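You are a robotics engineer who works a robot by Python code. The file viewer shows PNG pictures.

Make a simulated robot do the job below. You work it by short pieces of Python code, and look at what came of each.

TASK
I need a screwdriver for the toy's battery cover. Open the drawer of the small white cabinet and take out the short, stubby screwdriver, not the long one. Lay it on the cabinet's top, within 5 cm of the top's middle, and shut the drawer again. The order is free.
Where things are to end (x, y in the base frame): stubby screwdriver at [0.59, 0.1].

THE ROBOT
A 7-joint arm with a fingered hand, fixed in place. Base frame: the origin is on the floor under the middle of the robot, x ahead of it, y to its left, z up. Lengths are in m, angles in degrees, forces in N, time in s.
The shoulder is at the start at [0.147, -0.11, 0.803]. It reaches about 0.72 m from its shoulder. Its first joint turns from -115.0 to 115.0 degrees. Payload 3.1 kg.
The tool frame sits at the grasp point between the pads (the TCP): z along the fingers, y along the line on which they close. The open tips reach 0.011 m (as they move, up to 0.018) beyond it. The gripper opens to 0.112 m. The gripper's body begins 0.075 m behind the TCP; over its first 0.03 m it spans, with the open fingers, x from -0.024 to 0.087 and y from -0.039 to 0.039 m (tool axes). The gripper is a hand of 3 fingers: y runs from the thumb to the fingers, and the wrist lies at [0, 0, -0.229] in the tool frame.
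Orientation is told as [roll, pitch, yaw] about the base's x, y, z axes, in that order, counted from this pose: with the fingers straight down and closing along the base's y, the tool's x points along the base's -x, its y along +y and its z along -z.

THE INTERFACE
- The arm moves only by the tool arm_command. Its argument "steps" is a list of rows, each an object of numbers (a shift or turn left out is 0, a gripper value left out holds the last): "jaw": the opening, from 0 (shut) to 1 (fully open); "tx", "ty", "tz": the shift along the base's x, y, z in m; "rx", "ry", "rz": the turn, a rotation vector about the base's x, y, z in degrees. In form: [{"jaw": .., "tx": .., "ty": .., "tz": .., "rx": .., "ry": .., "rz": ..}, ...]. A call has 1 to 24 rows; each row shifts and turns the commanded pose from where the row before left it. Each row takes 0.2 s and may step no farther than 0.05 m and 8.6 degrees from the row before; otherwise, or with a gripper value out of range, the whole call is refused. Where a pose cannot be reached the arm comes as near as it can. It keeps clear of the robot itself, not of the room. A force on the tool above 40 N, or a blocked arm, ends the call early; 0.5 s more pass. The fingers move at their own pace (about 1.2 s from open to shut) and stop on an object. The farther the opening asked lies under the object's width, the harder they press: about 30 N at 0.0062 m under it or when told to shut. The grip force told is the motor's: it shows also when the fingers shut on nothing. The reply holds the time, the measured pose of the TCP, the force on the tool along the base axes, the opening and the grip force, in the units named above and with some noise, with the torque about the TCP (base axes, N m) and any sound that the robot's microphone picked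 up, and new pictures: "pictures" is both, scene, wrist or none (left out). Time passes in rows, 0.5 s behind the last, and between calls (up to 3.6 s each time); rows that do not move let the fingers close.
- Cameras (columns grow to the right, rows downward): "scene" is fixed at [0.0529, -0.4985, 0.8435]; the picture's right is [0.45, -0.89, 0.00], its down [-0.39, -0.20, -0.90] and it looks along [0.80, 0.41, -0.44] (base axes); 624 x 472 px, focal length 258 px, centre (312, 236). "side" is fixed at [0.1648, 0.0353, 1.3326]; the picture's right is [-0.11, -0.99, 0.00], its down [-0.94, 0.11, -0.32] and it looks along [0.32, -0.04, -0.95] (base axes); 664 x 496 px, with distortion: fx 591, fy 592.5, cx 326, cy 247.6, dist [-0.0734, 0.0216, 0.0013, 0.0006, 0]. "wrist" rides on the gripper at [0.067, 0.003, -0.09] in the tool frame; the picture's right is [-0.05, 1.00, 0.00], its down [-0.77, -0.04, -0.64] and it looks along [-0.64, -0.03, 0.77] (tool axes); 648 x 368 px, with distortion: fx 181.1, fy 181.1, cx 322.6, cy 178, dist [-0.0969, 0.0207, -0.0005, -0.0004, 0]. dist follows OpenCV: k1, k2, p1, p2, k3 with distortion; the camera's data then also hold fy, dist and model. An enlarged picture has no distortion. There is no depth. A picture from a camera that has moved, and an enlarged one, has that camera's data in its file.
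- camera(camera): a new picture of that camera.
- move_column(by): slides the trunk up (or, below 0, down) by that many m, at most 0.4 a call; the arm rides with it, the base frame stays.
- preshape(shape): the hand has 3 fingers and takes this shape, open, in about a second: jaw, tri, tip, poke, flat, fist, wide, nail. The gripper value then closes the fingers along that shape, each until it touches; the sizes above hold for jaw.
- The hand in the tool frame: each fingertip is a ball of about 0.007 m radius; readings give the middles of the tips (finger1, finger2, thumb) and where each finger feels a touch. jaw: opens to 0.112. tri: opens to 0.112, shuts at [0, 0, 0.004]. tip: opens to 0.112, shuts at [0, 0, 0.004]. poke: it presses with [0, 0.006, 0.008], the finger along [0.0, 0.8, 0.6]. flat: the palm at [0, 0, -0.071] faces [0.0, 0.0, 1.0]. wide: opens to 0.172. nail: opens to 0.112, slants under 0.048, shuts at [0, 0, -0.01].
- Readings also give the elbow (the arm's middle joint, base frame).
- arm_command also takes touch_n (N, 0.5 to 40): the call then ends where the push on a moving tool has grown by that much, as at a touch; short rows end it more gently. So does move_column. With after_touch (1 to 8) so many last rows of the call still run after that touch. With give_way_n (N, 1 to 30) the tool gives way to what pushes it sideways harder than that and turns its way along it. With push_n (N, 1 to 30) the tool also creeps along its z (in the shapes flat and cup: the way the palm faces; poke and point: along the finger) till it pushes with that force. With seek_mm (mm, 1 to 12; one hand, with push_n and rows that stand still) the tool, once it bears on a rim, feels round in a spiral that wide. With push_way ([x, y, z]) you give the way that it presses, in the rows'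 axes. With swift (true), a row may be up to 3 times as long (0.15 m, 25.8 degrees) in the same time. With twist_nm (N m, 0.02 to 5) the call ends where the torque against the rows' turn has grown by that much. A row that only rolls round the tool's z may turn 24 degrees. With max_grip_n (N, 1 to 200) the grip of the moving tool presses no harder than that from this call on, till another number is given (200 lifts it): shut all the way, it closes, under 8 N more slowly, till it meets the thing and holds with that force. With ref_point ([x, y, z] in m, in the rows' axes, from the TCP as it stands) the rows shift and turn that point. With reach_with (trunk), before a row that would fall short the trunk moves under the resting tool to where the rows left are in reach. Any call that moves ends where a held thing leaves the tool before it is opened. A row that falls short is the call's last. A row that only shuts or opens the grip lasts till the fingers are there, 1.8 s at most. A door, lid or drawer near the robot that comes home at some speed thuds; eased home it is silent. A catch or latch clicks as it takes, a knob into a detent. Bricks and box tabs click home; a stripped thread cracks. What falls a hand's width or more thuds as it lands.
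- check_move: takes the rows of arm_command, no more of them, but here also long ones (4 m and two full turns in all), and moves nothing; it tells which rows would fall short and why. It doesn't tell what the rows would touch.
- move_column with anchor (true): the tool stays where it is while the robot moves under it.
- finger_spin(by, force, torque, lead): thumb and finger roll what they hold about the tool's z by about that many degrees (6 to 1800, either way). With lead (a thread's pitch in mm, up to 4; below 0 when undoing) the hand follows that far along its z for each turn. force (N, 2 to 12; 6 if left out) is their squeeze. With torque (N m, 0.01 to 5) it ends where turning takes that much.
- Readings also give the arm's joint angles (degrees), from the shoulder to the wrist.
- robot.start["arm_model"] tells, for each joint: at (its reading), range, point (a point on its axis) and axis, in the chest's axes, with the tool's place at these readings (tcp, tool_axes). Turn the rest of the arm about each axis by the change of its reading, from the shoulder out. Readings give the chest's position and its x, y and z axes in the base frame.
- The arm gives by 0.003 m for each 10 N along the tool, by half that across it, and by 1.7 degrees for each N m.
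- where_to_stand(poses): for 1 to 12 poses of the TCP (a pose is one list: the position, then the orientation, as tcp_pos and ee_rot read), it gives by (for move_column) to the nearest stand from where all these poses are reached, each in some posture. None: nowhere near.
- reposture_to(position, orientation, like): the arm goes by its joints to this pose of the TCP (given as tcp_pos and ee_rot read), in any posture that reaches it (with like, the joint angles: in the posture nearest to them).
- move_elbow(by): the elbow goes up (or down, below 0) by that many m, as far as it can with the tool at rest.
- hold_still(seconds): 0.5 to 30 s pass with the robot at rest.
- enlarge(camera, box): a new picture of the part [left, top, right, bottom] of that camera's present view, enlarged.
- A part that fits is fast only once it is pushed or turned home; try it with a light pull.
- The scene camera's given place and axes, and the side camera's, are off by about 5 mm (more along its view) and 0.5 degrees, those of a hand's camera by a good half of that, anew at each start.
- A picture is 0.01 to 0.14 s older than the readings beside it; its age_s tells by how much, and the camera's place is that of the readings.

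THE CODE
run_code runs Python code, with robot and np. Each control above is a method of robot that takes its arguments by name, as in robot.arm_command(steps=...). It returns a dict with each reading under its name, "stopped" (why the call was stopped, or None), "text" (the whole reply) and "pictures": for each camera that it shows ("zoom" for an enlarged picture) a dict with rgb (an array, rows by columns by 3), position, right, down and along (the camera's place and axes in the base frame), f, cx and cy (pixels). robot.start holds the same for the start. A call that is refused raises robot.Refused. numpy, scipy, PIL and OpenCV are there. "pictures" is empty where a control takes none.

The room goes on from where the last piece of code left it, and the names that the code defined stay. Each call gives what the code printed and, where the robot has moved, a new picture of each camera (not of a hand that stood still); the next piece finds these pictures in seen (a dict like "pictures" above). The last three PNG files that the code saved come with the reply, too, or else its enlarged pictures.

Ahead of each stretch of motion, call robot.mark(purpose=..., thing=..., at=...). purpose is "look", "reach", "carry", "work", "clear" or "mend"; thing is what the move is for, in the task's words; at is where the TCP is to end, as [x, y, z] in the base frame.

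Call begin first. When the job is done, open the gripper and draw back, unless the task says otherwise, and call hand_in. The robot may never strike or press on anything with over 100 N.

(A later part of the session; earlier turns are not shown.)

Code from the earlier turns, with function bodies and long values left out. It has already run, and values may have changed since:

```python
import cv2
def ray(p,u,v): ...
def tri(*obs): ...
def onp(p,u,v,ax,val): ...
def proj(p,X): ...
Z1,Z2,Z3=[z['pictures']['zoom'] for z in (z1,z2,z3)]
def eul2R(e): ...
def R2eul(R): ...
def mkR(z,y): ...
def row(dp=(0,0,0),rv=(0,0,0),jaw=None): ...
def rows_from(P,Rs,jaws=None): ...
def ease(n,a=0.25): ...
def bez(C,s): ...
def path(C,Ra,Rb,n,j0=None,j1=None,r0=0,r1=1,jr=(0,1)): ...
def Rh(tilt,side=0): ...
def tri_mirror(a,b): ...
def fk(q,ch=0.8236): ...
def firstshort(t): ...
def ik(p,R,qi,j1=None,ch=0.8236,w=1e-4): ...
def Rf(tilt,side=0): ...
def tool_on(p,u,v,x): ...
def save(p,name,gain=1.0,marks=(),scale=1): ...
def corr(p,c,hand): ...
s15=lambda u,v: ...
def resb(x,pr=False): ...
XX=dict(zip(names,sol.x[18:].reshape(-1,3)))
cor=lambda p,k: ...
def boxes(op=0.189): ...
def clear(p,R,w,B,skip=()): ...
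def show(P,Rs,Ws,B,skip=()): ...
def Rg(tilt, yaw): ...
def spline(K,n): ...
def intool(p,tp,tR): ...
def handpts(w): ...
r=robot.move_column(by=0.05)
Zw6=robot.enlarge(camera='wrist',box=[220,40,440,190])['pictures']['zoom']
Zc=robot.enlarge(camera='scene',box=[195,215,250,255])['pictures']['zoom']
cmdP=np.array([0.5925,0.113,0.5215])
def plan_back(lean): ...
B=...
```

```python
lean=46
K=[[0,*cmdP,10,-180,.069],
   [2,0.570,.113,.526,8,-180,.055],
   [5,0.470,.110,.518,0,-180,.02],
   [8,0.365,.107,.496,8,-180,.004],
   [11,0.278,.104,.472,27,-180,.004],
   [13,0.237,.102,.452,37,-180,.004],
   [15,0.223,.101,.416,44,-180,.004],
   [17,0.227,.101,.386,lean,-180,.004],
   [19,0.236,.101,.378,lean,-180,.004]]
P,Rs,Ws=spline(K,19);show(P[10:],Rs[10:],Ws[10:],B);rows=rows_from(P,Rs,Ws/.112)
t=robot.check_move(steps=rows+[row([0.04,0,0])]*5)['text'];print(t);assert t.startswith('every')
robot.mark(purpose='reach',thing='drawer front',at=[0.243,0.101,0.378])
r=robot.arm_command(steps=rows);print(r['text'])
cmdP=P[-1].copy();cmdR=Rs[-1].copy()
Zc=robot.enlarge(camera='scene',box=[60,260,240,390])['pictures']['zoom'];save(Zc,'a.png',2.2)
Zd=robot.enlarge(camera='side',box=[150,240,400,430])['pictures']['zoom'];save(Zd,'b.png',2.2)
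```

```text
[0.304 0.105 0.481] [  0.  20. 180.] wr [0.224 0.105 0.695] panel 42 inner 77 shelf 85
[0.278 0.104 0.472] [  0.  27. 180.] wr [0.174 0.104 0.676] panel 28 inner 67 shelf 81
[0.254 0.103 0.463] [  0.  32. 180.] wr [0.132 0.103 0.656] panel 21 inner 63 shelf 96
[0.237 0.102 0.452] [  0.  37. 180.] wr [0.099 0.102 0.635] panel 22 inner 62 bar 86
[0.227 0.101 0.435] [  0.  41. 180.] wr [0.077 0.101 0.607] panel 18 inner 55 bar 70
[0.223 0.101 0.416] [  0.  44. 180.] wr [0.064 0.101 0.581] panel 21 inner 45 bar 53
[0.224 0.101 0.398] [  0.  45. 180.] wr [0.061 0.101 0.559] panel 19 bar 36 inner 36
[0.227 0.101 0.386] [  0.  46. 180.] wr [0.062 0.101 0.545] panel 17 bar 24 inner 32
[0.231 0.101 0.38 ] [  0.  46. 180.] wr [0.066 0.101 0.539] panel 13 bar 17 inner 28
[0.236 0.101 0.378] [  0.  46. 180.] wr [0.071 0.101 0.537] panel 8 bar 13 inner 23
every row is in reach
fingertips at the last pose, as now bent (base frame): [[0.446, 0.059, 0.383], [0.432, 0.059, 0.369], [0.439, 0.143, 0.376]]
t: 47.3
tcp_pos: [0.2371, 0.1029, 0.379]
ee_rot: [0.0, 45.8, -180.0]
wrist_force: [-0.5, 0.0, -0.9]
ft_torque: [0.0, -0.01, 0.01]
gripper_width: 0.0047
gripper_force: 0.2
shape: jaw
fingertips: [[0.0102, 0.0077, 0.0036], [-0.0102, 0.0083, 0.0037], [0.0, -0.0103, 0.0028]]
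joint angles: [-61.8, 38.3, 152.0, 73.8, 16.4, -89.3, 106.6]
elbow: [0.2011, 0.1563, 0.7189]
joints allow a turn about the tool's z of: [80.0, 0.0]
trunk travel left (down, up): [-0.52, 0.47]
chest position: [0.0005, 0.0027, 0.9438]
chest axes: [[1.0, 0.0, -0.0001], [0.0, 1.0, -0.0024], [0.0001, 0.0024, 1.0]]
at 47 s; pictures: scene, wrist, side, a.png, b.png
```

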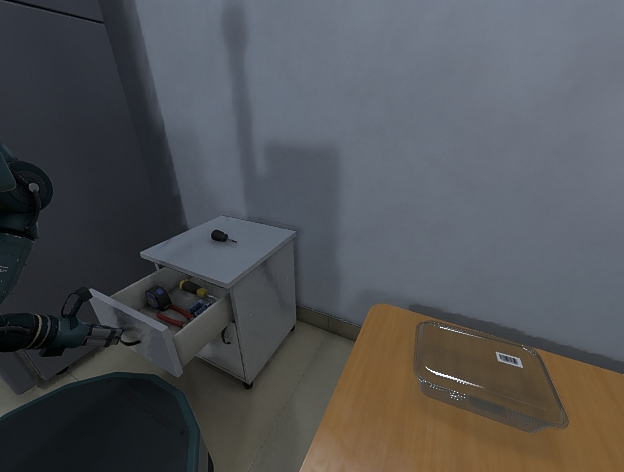

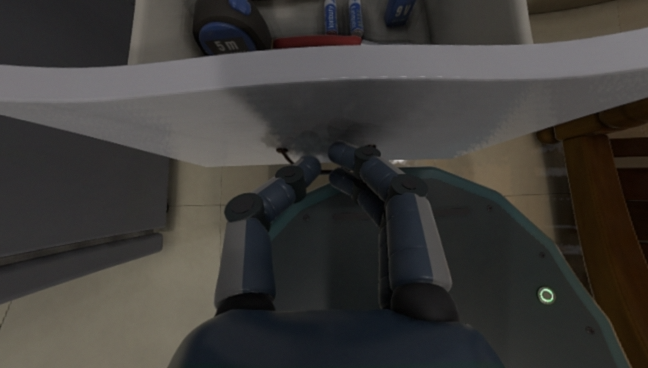

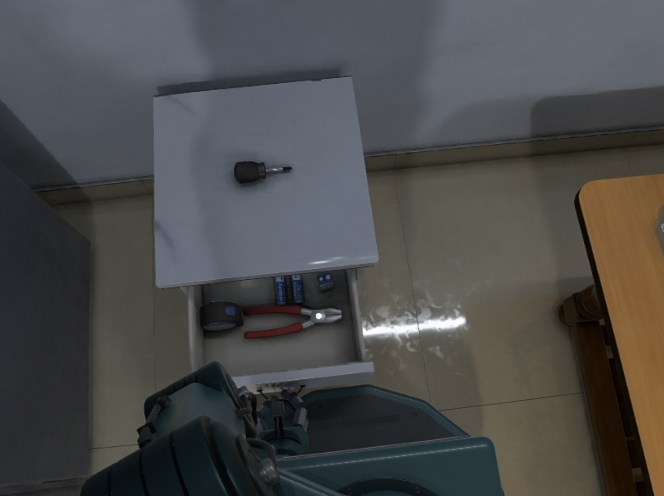

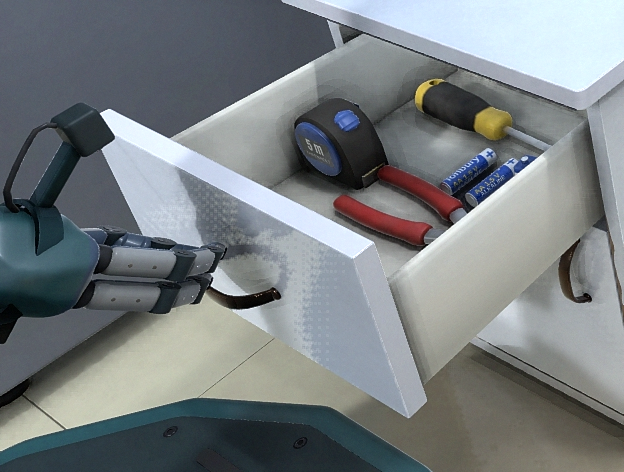

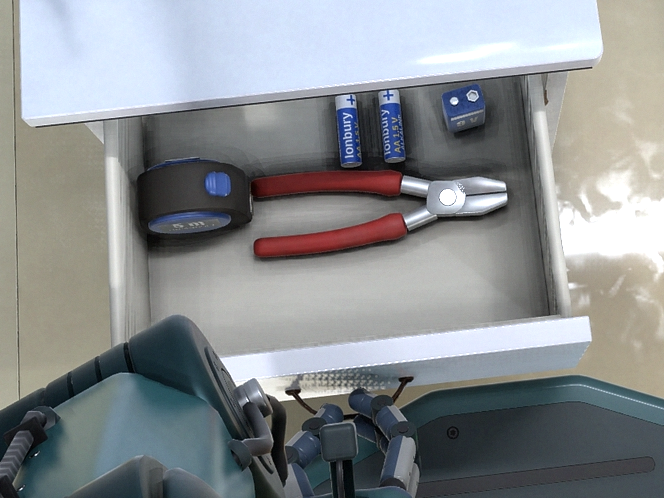

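```python
d1=0.425-cmdP[0]
steps=[0.003,0.003,0.004]+[(d1-0.017)/10]*10+[0.004,0.003]+[0.0016]*9
rows=[row([d,0,0]) for d in steps]
t=robot.check_move(steps=rows)['text'];print(t);assert t.startswith('every')
robot.mark(purpose='work',thing='drawer',at=[0.433,0.101,0.378])
r=robot.arm_command(steps=rows,touch_n=7);print(r['text'])
Zc=robot.enlarge(camera='scene',box=[150,255,240,320])['pictures']['zoom'];save(Zc,'a.png',2.0);save(Z3,'b.png',2.0)
```

```text
every row is in reach
fingertips at the last pose, as now bent (base frame): [[0.449, 0.092, 0.383], [0.435, 0.092, 0.369], [0.442, 0.11, 0.376]]
t: 57.1
tcp_pos: [0.4304, 0.1004, 0.3797]
ee_rot: [0.0, 45.8, -180.0]
wrist_force: [-1.5, 0.1, 0.4]
ft_torque: [0.04, -0.02, -0.01]
gripper_width: 0.0046
gripper_force: 0.0
shape: jaw
fingertips: [[0.0102, 0.0077, 0.0036], [-0.0102, 0.0083, 0.0037], [0.0, -0.0103, 0.0028]]
touch: [[0.0135, 0.0068, 0.0121], -, -]
joint angles: [-35.2, 24.0, 132.2, 70.9, 8.4, -68.6, 94.7]
elbow: [0.3232, 0.1113, 0.7623]
joints allow a turn about the tool's z of: [80.0, -280.0]
trunk travel left (down, up): [-0.521, 0.469]
chest position: [0.0007, 0.002, 0.9436]
chest axes: [[1.0, 0.0, -0.001], [0.0, 1.0, -0.0021], [0.001, 0.0021, 1.0]]
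heard: thud
stopped in row 22: the force on the tool changed by as much as was asked; the commanded pose now lies on the row's line, as far along as the tool got
at 57 s; pictures: scene, wrist, side, a.png, b.png
```

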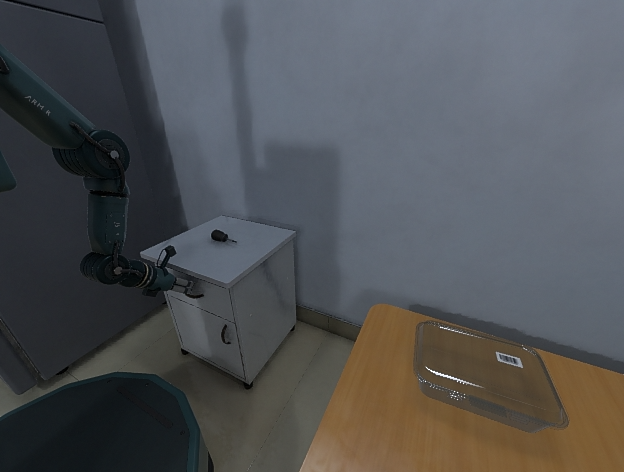

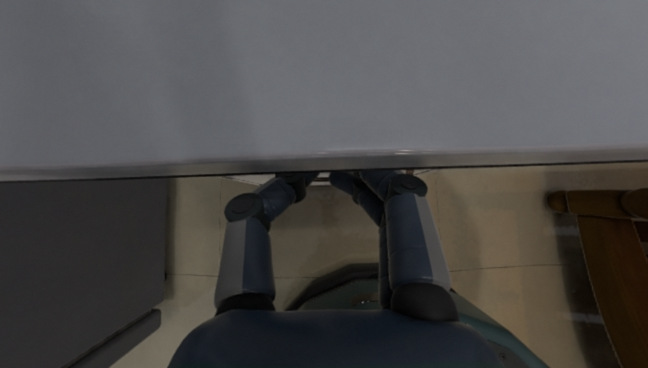

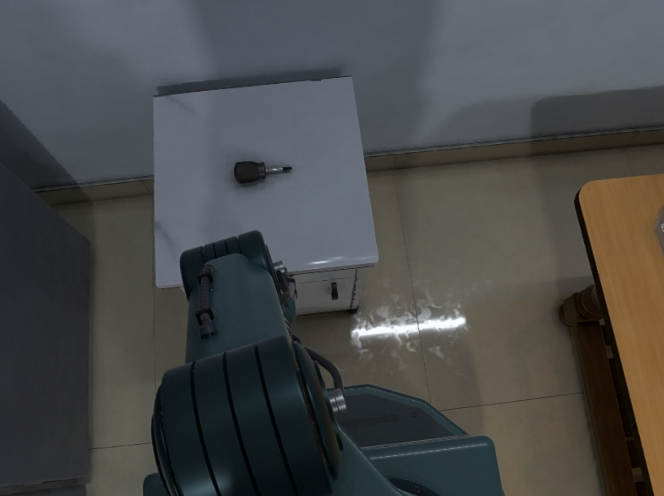

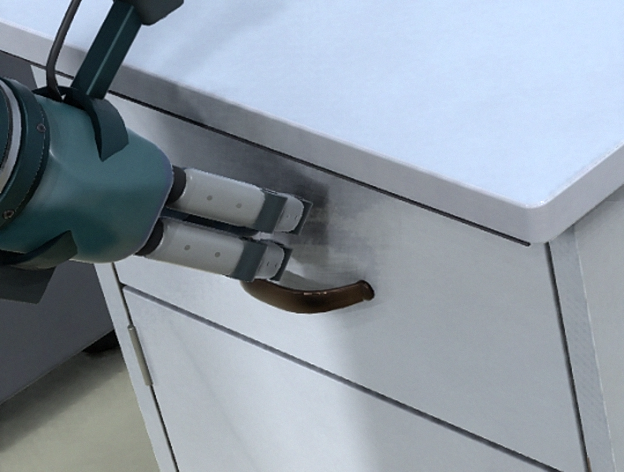

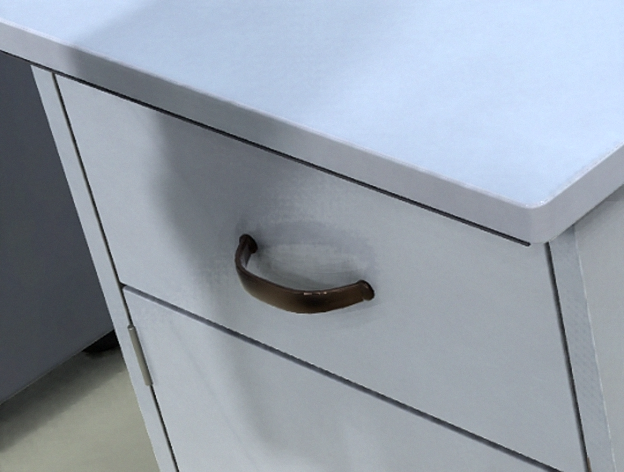

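```python
pc=np.array(r['tcp_pos'])
rows,P,Rs=path([pc,pc+[-0.06,0,0.005],pc+[-0.11,0,0.04]],cmdR,cmdR,8,j0=0.04,j1=1.0,jr=(0.1,0.8))
t=robot.check_move(steps=rows)['text'];print(t);assert t.startswith('every')
robot.mark(purpose='clear',thing='drawer',at=P[-1].tolist())
r=robot.arm_command(steps=rows);print(r['text'])
Zf=robot.enlarge(camera='scene',box=[125,195,325,405])['pictures']['zoom'];save(Zf,'a.png',1.8)
Zg=robot.enlarge(camera='side',box=[215,135,315,210])['pictures']['zoom'];save(Zg,'b.png',1.5)
Zk=robot.enlarge(camera='scene',box=[150,255,240,320])['pictures']['zoom'];save(Zk,'c.png',2.0)
g=Zg['rgb'].astype(float).mean(2);m=g<np.median(g)*0.62
vs,us=np.nonzero(m);Zgc=cor(Zg,'side')
print('butt',onp(Zgc,us.min(),vs[us==us.min()].mean(),2,.468),'tip',onp(Zgc,us.max(),vs[us==us.max()].mean(),2,.461),'centroid',onp(Zgc,us.mean(),vs.mean(),2,.467))
print('top middle',np.mean([XX[k] for k in('FL','FR','BL','BR')],0))
a=cv2.cvtColor(Z3['rgb'],cv2.COLOR_RGB2GRAY);b=cv2.cvtColor(Zk['rgb'],cv2.COLOR_RGB2GRAY)
res=cv2.matchTemplate(b,a[270:320,320:385],cv2.TM_CCOEFF_NORMED);print('handle shift px',np.array(cv2.minMaxLoc(res)[3])-[320,270])
```

```text
max step 0.0179 0.0
every row is in reach
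fingertips at the last pose, as now bent (base frame): [[0.332, 0.092, 0.423], [0.318, 0.092, 0.408], [0.324, 0.11, 0.416]]
t: 59.1
tcp_pos: [0.3226, 0.1001, 0.4168]
ee_rot: [0.0, 45.8, -180.0]
wrist_force: [0.4, 0.4, 0.4]
ft_torque: [0.02, -0.03, 0.03]
gripper_width: 0.1104
gripper_force: 0.1
shape: jaw
fingertips: [[0.0103, 0.0618, 0.0045], [-0.0104, 0.0624, 0.0036], [0.0002, -0.0633, 0.0038]]
joint angles: [-44.9, 27.5, 134.6, 93.1, 12.2, -92.2, 102.9]
elbow: [0.2972, 0.145, 0.7576]
joints allow a turn about the tool's z of: [130.0, -270.0]
trunk travel left (down, up): [-0.521, 0.469]
chest position: [0.0004, 0.0021, 0.9436]
chest axes: [[1.0, 0.0, -0.0007], [0.0, 1.0, -0.0023], [0.0007, 0.0023, 1.0]]
butt [0.5925 0.1428 0.468 ] tip [0.5945 0.0454 0.461 ] centroid [0.5897 0.1087 0.467 ]
top middle [0.5955 0.1    0.4502]
handle shift px [0 0]
at 59 s; pictures: scene, wrist, side, a.png, b.png, c.png
```

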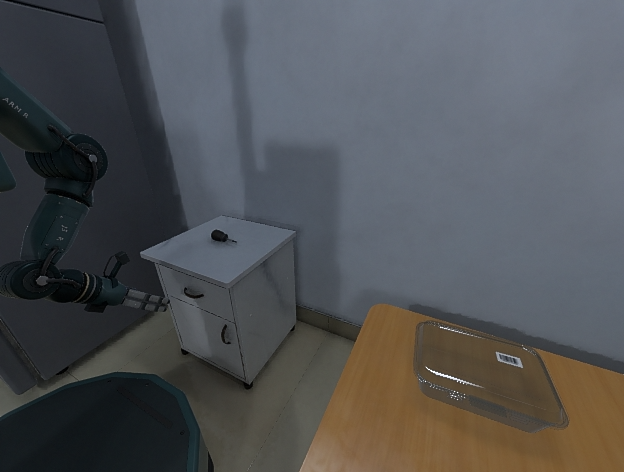

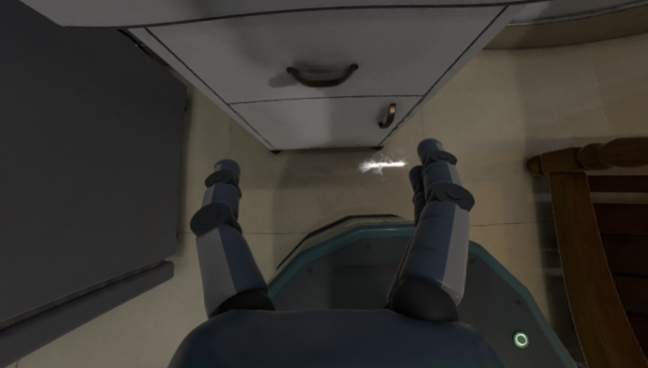

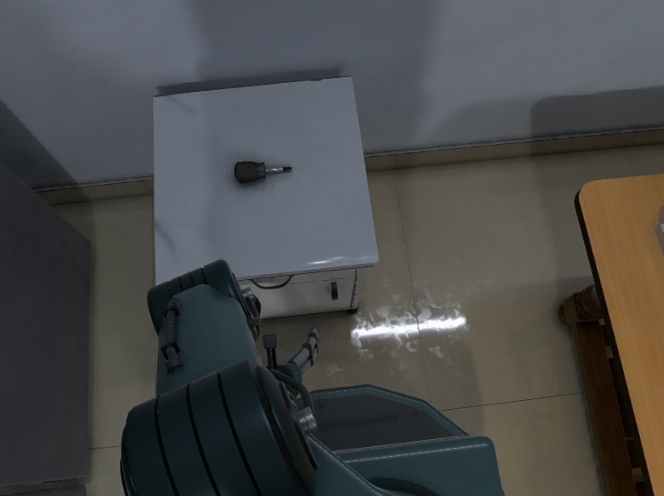

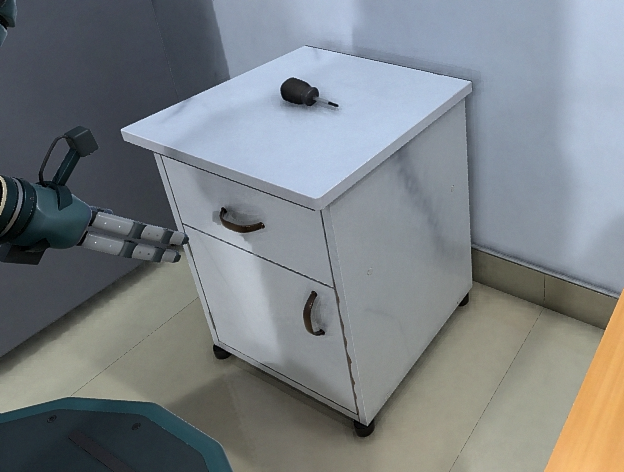

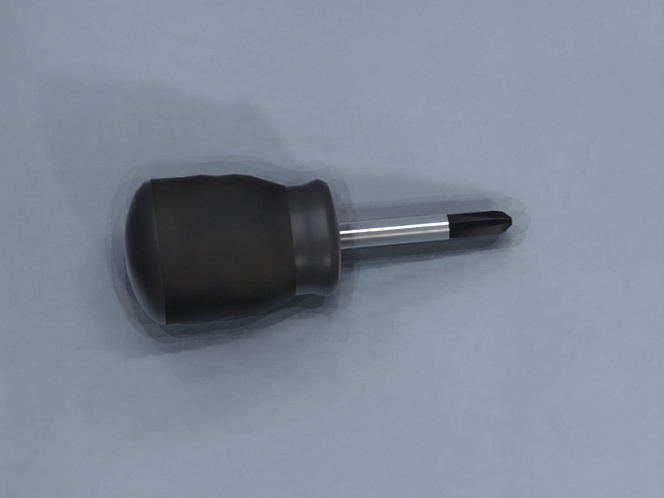

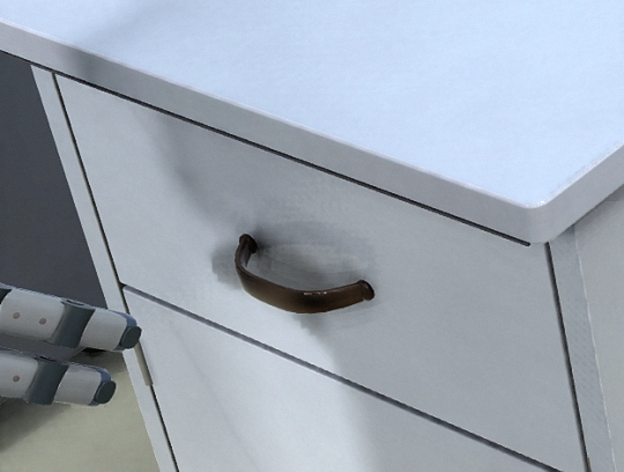

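Request:
hand_in()

```text
Handed in.
```

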